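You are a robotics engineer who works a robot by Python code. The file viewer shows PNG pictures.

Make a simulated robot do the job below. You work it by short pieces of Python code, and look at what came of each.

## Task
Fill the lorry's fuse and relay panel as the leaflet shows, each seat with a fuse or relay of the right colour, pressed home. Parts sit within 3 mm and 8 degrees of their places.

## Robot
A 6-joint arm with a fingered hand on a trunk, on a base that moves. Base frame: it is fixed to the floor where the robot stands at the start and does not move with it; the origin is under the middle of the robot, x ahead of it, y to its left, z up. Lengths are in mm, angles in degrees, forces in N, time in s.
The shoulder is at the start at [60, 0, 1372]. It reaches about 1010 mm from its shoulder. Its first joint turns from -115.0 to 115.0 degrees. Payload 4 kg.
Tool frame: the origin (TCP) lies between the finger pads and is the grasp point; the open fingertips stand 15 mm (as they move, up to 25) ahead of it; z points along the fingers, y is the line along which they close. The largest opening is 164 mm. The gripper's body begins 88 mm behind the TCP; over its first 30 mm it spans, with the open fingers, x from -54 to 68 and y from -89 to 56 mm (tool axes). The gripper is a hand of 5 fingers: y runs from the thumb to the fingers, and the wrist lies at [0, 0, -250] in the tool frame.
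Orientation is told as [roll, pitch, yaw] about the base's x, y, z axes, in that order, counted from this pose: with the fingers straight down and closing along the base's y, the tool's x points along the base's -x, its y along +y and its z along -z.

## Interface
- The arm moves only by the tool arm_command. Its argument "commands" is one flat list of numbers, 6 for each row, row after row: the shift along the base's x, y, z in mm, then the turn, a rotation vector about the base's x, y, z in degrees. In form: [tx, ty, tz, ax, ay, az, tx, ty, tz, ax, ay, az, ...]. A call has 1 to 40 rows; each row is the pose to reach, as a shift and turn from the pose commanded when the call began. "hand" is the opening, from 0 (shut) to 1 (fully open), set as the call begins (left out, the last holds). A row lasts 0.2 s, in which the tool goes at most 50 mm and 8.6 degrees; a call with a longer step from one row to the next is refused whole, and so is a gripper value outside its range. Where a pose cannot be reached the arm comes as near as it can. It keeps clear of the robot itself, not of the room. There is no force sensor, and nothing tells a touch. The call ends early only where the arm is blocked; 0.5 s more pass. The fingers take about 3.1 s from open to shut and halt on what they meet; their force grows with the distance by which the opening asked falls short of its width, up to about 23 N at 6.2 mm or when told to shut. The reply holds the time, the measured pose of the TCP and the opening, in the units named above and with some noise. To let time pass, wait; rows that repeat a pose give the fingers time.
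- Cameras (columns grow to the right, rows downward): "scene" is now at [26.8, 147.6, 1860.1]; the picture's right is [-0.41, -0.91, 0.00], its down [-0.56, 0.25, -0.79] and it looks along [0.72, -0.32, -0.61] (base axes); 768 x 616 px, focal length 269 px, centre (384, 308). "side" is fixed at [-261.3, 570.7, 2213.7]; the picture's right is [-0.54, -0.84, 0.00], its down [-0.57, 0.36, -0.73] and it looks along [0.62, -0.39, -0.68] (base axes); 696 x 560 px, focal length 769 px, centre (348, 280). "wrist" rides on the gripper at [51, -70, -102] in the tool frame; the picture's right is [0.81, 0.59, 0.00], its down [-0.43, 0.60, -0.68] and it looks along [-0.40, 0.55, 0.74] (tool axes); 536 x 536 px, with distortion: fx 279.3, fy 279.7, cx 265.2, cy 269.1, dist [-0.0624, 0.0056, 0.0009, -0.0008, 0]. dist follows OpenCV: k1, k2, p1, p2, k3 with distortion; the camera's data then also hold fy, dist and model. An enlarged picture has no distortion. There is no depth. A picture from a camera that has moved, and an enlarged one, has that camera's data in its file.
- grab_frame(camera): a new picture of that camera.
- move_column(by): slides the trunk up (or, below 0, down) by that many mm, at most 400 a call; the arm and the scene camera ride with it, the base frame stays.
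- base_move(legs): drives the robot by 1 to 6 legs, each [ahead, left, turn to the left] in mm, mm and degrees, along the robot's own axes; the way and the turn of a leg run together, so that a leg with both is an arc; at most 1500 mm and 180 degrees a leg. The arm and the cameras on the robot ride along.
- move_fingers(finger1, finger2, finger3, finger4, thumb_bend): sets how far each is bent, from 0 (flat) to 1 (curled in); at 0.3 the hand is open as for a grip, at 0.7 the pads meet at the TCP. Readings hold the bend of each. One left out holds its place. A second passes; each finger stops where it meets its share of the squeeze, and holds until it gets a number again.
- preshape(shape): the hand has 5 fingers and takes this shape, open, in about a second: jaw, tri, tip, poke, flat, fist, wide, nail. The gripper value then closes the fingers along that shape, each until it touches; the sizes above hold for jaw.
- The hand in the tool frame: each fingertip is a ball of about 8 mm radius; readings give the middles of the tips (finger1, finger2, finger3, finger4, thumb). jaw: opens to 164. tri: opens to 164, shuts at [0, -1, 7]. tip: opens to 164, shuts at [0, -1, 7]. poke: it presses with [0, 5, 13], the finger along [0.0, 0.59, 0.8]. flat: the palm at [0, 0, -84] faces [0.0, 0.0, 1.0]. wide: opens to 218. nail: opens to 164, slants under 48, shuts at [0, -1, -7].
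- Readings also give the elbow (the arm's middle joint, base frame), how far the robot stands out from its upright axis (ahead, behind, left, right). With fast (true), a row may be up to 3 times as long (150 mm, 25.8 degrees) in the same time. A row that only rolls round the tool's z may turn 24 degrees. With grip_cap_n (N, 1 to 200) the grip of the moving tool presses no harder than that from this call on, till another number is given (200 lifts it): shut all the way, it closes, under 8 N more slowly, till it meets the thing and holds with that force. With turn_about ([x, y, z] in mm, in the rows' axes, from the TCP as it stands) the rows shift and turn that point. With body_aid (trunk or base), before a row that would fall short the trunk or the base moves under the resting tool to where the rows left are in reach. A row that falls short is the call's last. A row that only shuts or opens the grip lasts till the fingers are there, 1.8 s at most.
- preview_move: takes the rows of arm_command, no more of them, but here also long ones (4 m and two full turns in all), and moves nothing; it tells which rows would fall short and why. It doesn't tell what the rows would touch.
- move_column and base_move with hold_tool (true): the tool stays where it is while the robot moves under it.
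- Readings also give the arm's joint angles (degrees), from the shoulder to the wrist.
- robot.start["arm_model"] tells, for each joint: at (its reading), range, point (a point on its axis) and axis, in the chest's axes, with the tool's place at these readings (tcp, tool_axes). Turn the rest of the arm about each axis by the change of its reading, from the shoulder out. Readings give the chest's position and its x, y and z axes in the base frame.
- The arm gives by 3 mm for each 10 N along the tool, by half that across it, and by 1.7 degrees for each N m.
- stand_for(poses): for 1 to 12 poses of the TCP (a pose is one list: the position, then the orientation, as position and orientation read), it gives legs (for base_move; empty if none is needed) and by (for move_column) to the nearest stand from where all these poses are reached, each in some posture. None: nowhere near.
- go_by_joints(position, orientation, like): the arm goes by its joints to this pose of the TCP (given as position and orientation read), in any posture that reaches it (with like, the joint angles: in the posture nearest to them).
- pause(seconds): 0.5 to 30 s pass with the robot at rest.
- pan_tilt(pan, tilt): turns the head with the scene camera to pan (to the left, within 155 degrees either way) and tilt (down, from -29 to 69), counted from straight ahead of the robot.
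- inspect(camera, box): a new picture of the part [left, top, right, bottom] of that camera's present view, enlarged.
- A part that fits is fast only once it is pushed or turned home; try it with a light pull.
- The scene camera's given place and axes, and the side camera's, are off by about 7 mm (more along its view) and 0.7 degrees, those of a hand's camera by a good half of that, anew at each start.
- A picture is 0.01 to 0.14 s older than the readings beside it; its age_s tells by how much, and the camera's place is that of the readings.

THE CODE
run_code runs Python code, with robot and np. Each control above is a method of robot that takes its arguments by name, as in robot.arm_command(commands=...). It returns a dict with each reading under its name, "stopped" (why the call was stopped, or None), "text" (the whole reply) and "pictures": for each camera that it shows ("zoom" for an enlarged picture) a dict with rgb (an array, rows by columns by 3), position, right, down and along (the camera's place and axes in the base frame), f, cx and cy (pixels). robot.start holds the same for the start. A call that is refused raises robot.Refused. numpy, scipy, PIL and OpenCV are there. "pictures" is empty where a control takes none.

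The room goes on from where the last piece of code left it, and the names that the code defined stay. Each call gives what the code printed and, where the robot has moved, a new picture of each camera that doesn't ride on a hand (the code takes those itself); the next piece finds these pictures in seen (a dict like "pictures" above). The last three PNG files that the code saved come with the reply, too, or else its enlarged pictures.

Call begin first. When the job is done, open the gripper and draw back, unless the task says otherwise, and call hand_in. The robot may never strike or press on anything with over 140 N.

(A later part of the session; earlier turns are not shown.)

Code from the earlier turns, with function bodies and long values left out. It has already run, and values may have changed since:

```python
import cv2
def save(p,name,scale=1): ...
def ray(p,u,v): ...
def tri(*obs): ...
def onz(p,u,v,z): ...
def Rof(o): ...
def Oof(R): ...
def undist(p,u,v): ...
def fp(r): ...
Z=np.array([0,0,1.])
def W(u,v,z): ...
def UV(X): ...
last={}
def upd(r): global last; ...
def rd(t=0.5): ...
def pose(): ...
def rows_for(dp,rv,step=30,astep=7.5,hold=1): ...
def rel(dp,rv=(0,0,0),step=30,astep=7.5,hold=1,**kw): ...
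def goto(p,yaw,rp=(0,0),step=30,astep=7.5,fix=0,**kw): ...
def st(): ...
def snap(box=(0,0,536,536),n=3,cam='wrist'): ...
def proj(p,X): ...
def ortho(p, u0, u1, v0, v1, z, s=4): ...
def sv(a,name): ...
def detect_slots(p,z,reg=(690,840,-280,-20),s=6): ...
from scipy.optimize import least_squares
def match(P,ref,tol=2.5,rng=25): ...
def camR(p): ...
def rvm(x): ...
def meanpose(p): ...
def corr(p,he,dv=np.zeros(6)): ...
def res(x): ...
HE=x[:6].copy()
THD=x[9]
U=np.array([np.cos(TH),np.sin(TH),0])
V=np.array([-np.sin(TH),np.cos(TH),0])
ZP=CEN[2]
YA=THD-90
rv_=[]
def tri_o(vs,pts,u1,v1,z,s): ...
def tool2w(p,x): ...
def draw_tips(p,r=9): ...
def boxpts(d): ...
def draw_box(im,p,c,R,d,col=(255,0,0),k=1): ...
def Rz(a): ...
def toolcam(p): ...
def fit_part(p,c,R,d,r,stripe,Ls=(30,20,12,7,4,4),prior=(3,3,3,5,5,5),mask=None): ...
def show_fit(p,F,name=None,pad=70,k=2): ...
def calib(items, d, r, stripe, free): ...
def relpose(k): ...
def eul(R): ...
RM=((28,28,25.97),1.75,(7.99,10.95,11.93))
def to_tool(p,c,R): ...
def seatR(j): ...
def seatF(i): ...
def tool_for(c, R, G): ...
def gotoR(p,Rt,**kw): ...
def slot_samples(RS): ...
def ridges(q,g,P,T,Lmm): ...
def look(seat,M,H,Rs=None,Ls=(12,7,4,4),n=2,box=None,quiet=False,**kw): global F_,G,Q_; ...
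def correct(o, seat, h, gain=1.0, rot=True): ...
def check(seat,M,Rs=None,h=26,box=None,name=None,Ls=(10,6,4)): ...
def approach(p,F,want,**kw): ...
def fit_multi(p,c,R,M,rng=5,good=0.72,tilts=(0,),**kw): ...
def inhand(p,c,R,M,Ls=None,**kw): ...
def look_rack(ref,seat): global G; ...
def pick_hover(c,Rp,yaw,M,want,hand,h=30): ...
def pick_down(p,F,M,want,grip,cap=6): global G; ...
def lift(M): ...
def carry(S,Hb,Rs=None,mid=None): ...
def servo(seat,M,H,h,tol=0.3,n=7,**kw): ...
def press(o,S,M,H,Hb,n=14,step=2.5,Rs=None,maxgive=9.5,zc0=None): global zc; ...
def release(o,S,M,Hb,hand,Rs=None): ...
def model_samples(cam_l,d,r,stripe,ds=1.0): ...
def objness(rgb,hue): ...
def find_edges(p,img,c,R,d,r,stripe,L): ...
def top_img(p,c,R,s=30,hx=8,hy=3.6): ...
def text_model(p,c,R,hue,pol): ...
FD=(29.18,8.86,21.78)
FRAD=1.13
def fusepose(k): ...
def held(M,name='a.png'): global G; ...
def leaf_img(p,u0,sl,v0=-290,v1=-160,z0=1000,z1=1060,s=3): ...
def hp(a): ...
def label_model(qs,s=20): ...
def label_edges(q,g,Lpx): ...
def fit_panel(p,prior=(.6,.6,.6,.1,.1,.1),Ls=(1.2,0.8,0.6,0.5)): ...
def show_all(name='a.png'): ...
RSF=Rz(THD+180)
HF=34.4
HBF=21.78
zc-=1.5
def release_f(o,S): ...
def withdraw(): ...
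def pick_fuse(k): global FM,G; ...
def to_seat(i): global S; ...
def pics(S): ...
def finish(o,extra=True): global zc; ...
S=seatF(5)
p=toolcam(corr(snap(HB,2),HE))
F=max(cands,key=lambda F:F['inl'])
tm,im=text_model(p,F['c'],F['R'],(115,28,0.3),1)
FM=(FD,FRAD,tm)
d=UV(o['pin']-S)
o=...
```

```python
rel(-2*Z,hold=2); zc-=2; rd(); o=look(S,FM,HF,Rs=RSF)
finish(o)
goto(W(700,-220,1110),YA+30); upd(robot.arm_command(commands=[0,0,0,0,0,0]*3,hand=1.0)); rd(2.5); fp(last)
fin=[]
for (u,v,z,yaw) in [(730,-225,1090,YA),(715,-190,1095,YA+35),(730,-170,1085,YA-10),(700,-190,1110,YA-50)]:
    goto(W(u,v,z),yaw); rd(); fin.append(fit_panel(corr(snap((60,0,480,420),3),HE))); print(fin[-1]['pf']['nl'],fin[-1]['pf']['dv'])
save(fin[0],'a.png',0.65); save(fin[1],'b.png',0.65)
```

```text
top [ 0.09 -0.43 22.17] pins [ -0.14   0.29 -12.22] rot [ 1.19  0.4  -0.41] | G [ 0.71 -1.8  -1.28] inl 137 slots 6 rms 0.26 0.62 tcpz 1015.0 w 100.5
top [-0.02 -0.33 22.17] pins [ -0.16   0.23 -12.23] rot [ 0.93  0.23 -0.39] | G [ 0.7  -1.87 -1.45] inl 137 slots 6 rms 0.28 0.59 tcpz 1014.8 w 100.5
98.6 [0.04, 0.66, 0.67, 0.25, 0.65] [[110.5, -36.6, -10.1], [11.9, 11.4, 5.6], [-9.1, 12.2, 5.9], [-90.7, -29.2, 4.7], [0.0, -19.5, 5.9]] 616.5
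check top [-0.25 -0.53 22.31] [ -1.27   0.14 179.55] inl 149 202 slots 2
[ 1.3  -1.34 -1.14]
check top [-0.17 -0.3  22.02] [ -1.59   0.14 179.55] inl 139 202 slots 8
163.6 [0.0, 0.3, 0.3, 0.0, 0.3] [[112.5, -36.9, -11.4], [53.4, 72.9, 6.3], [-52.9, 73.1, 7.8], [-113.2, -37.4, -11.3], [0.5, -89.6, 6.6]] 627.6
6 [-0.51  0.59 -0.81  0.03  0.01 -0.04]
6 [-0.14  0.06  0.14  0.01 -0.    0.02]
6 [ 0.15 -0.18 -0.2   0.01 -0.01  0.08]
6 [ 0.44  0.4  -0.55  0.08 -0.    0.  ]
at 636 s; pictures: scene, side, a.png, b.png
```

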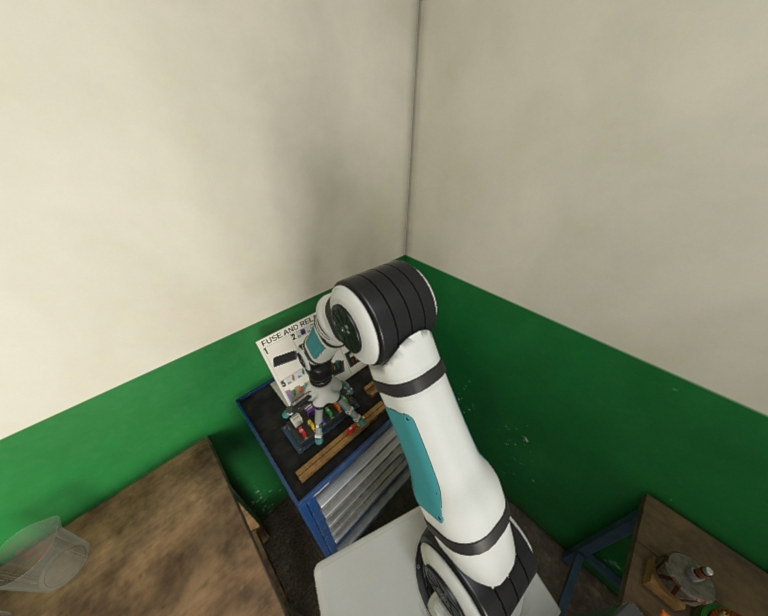

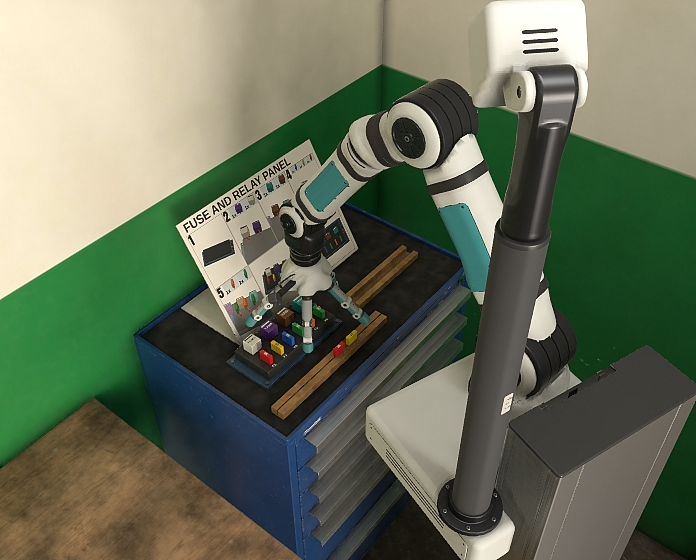

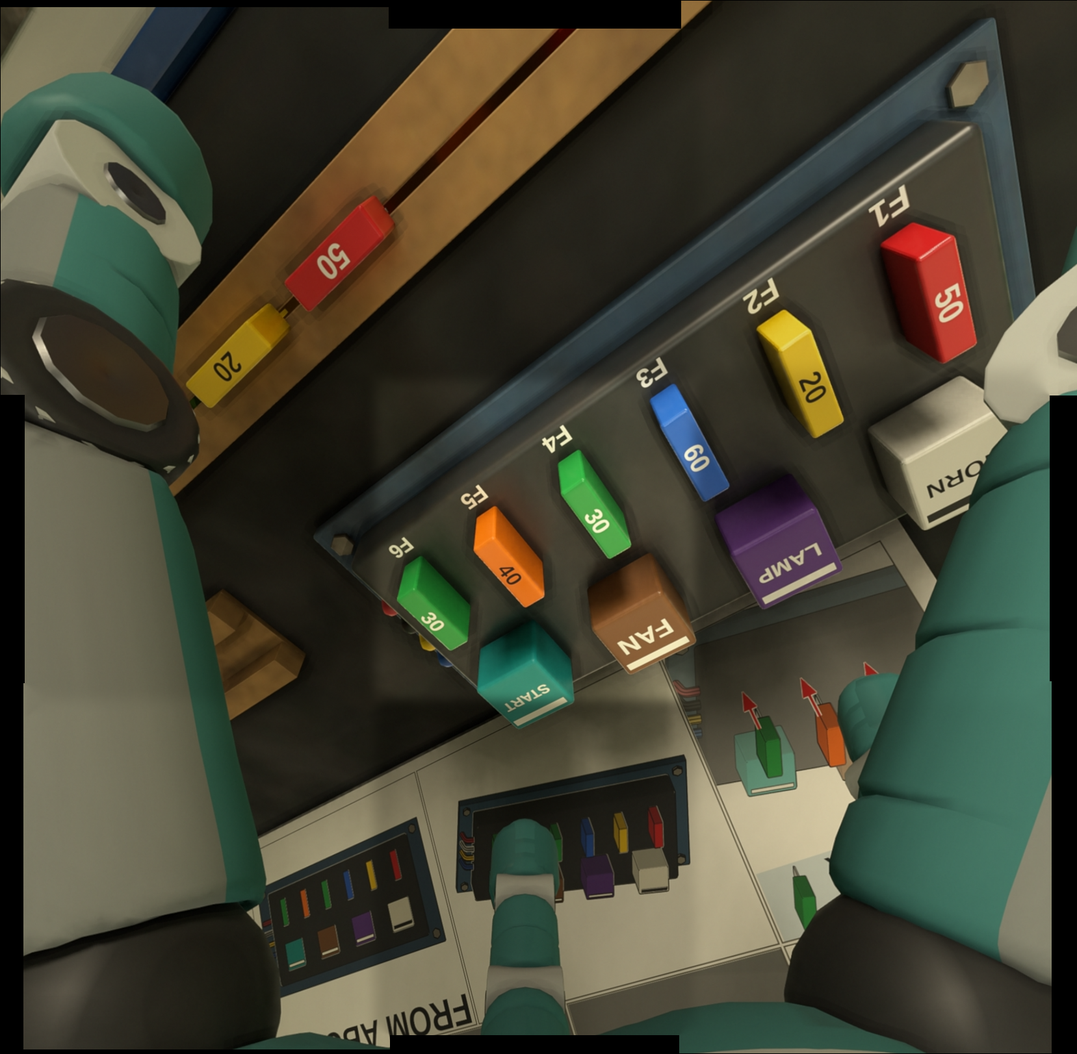

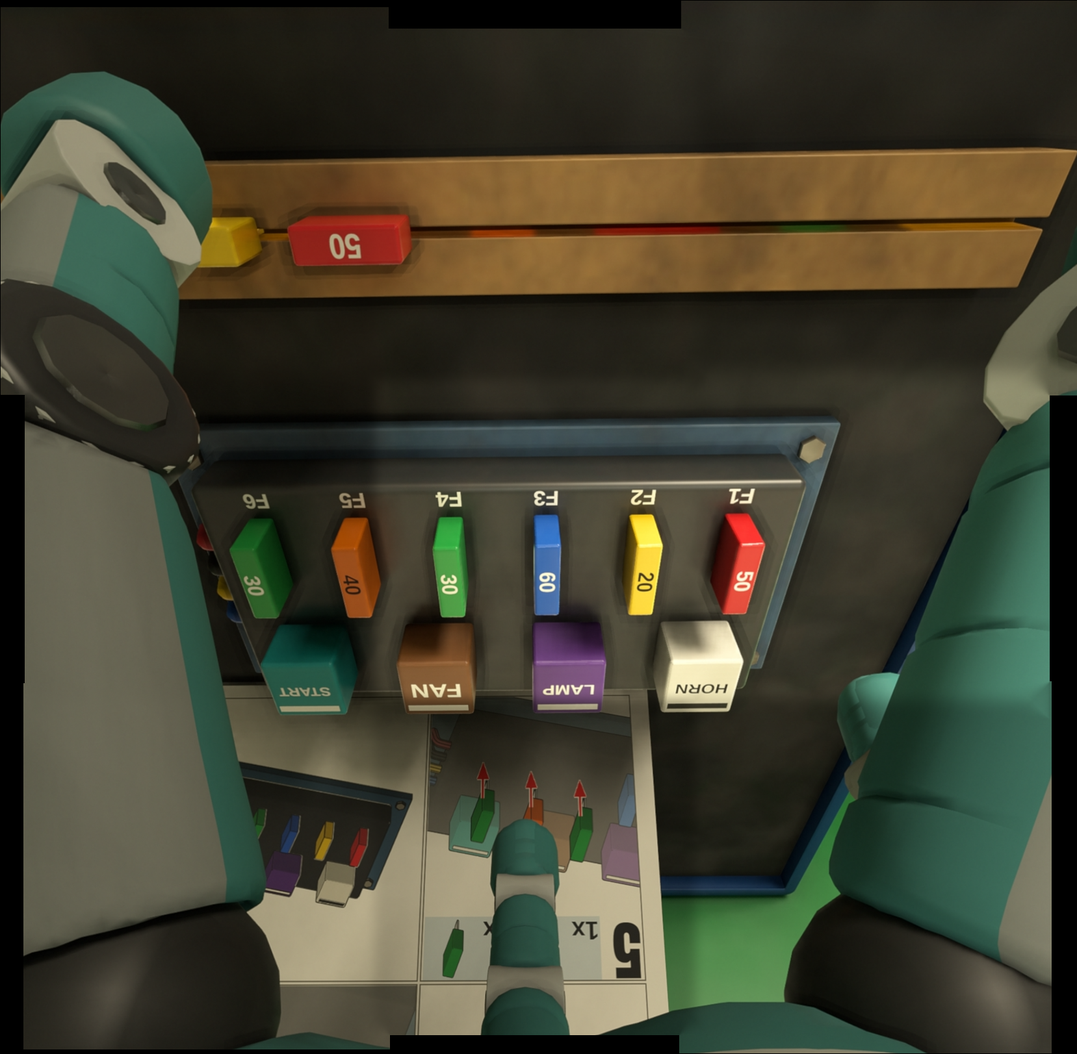

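```python
imgs=[cv2.GaussianBlur(q['rgb'].astype(np.float32),(0,0),0.8) for q in fin]
def multi(c0,R0_,M):
    x=np.zeros(6)
    for L in (6,4,3,3):
        D=[(q,)+find_edges(q,im,c0+x[:3],rvm(x[3:])@R0_,*M,L)[:4] for q,im in zip(fin,imgs)]
        def f(x):
            out=[x*0.2]
            for q,P,n,e,ok in D:
                rr=((proj(q,c0+x[:3]+P@(rvm(x[3:])@R0_).T)-e)*n).sum(1)[ok]/0.5; out.append(np.sign(rr)*np.sqrt(np.log1p(rr**2)))
            return np.concatenate(out)
        so=least_squares(f,x); x=so.x
    return x,int((abs(so.fun)<1.3).sum())
for j,k in enumerate(['white','purple','brown','teal']):
    x,n=multi(seatR(j)+26*Z,Rz(THD),RM); print('R%d'%(j+1),k,'offset',UV(x[:3]),'turn',UV(x[3:]),n)
for i,k in enumerate('rybgog'):
    x,n=multi(seatF(i)+HBF*Z,RSF,(FD,FRAD,None)); print('F%d'%(i+1),k,'offset',UV(x[:3]),'turn',UV(x[3:]),n)
for k in ('r2','y2'):
    x,n=multi(*fusepose(k),(FD,FRAD,None)); print('spare',k,UV(x[:3]),UV(x[3:]),n)
a=leaf_img(rv_[0],881,0.57,-545,-385,985,1075,4); b=ortho(fin[1],725,830,-305,-95,ZP+24,3)
Hh=max(a.shape[0],b.shape[0]); pad=lambda m:np.pad(m,((0,Hh-m.shape[0]),(0,0),(0,0)))
sv(np.hstack([pad(a),pad(b)]),'a.png')
```

```text
R1 white offset [0.03 0.03 0.12] turn [-0.11  1.05  0.04] 725
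R2 purple offset [-0.08  0.06  0.19] turn [0.16 0.42 0.12] 724
R3 brown offset [-0.1   0.05  0.12] turn [0.12 0.18 0.1 ] 753
R4 teal offset [-0.21  0.22  0.16] turn [ 0.16  0.4  -0.14] 701
F1 r offset [ 0.05  0.12 -0.13] turn [-0.06  0.3  -0.03] 412
F2 y offset [ 0.    0.18 -0.09] turn [-0.19  0.52  0.04] 394
F3 b offset [-0.24  0.25 -0.13] turn [-0.4   0.48 -0.14] 404
F4 g offset [ 0.27  0.16 -0.08] turn [-0.06  0.81 -0.29] 414
F5 o offset [ 0.07  0.17 -0.14] turn [-0.    0.49 -0.12] 414
F6 g offset [-0.03 -0.01 -0.19] turn [ 0.41  0.37 -0.2 ] 412
spare r2 [0.03 0.14 0.22] [-0.03  0.07 -0.02] 391
spare y2 [0.03 0.23 0.28] [ 0.28  0.17 -0.08] 277
at 636 s; pictures: a.png
```

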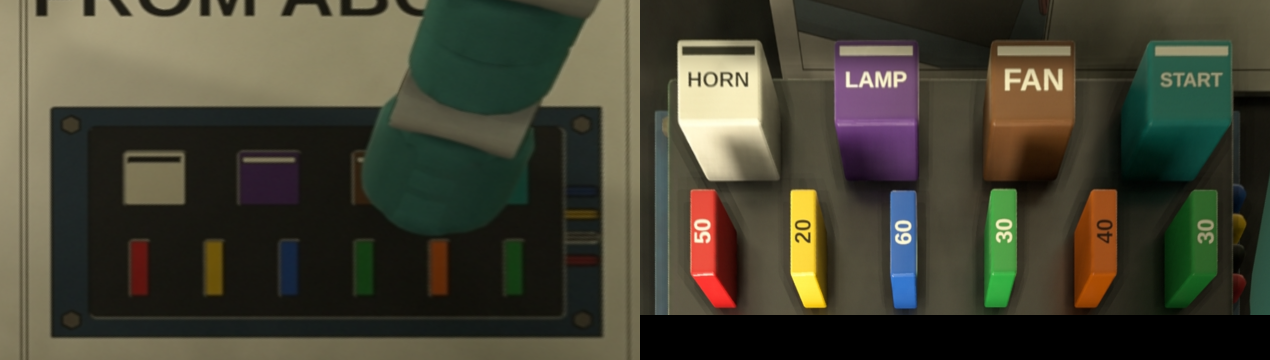

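```python
goto(W(660,-260,1200),YA); goto([620,-280,1250],YA+20); rd(2); st(); fp(last)
r=robot.inspect(camera='side',box=[170,130,430,430]); save(r['pictures']['zoom'],'a.png',1.5)
r=robot.inspect(camera='side',box=[225,285,345,395]); save(r['pictures']['zoom'],'b.png',1.5)
```

```text
t 642.9 uvz [ 487.56 -473.97 1249.6 ] ori [-0.1, 0.1, -50.2] w 163.6 j [31.6, 6.8, 0.0, 121.0, 0.0, 52.2, -71.2] chest [200.2, -60.0, 1371.7]
163.6 [0.0, 0.3, 0.3, 0.0, 0.3] [[112.5, -36.9, -11.4], [53.4, 72.9, 6.3], [-52.9, 73.1, 7.8], [-113.2, -37.4, -11.3], [0.5, -89.6, 6.6]] 642.9
at 643 s; pictures: scene, side, a.png, b.png
```

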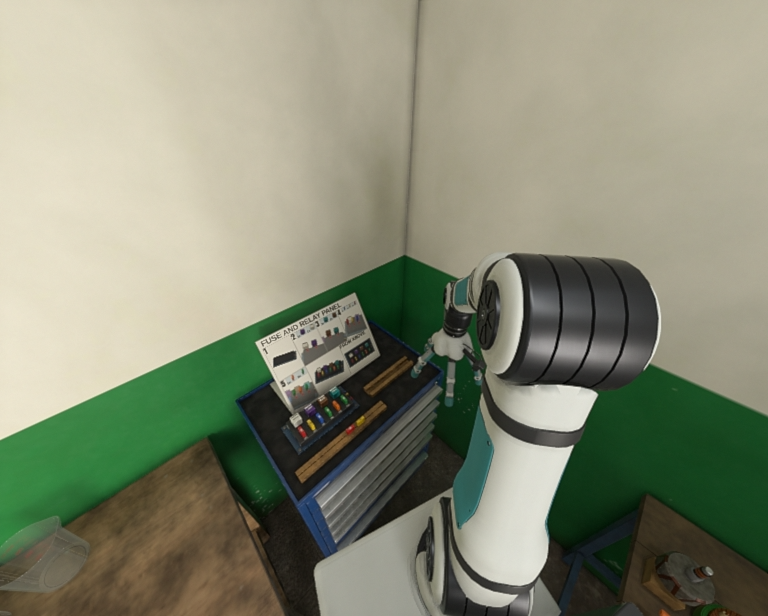

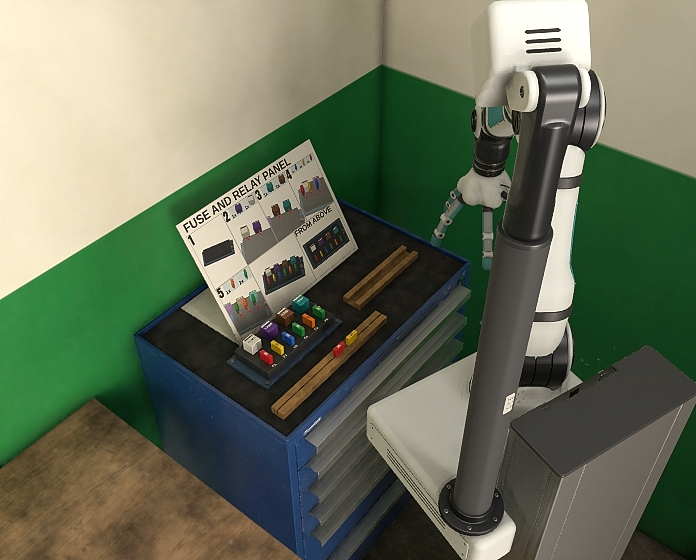

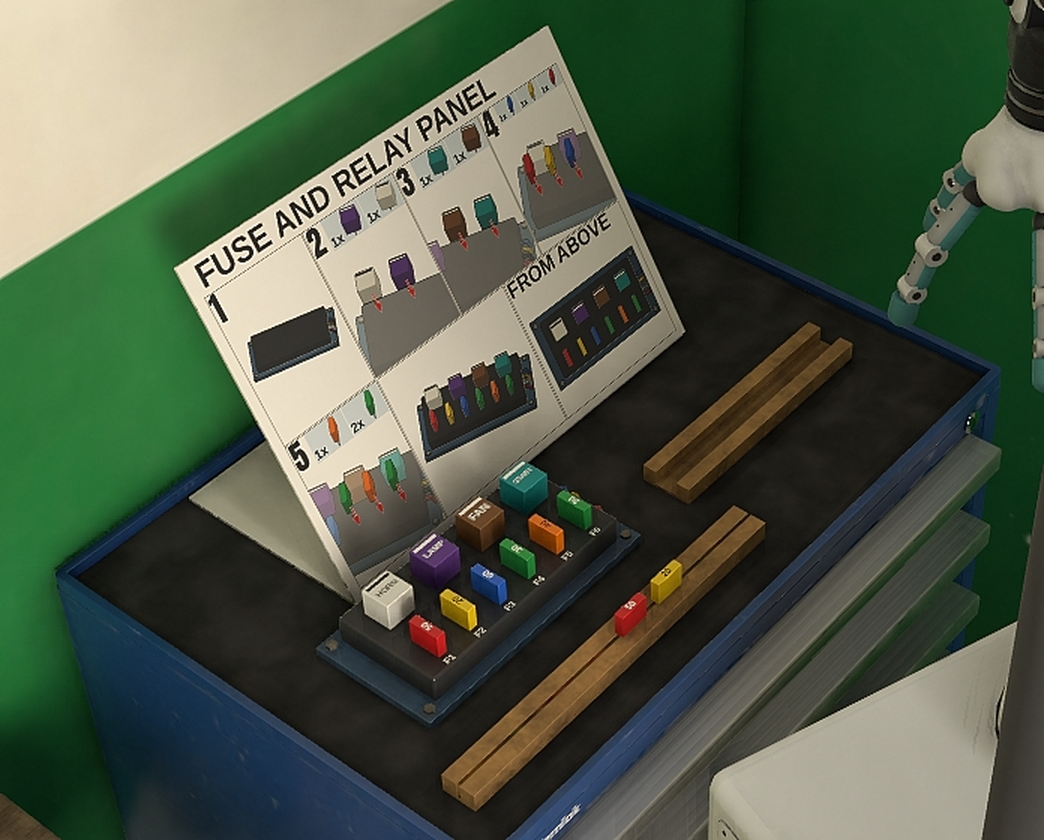

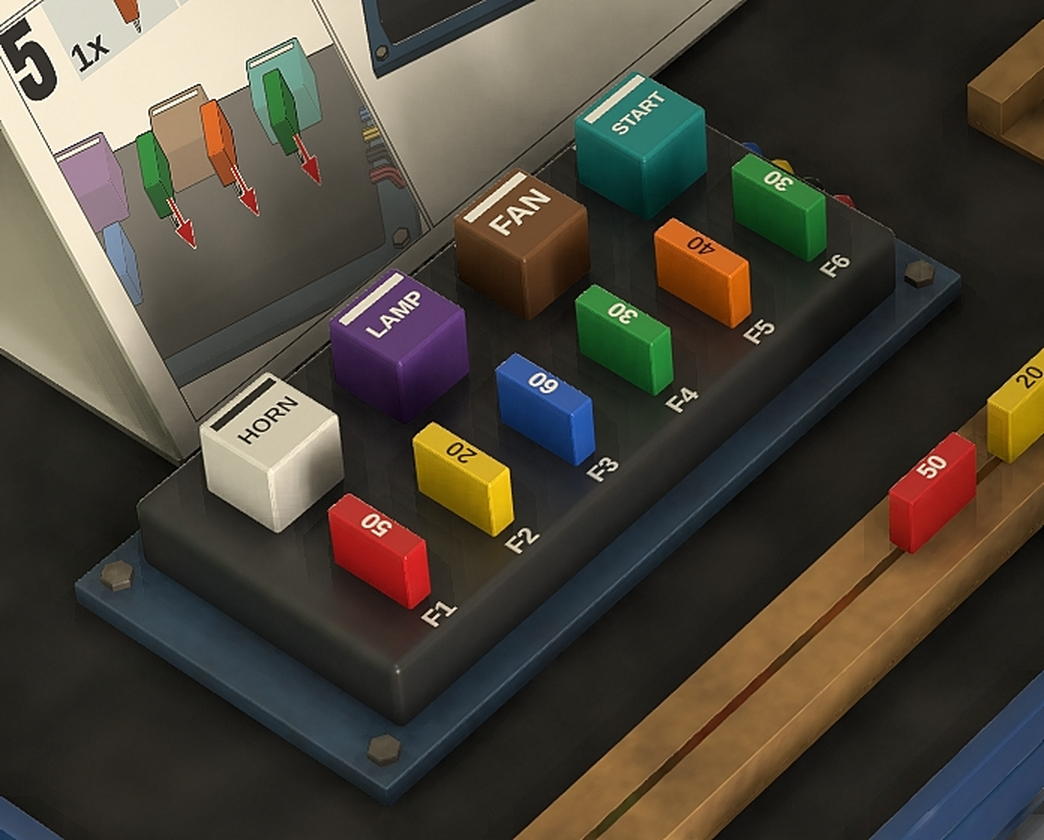

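Request:
hand_in()

```text
Handed in.
```

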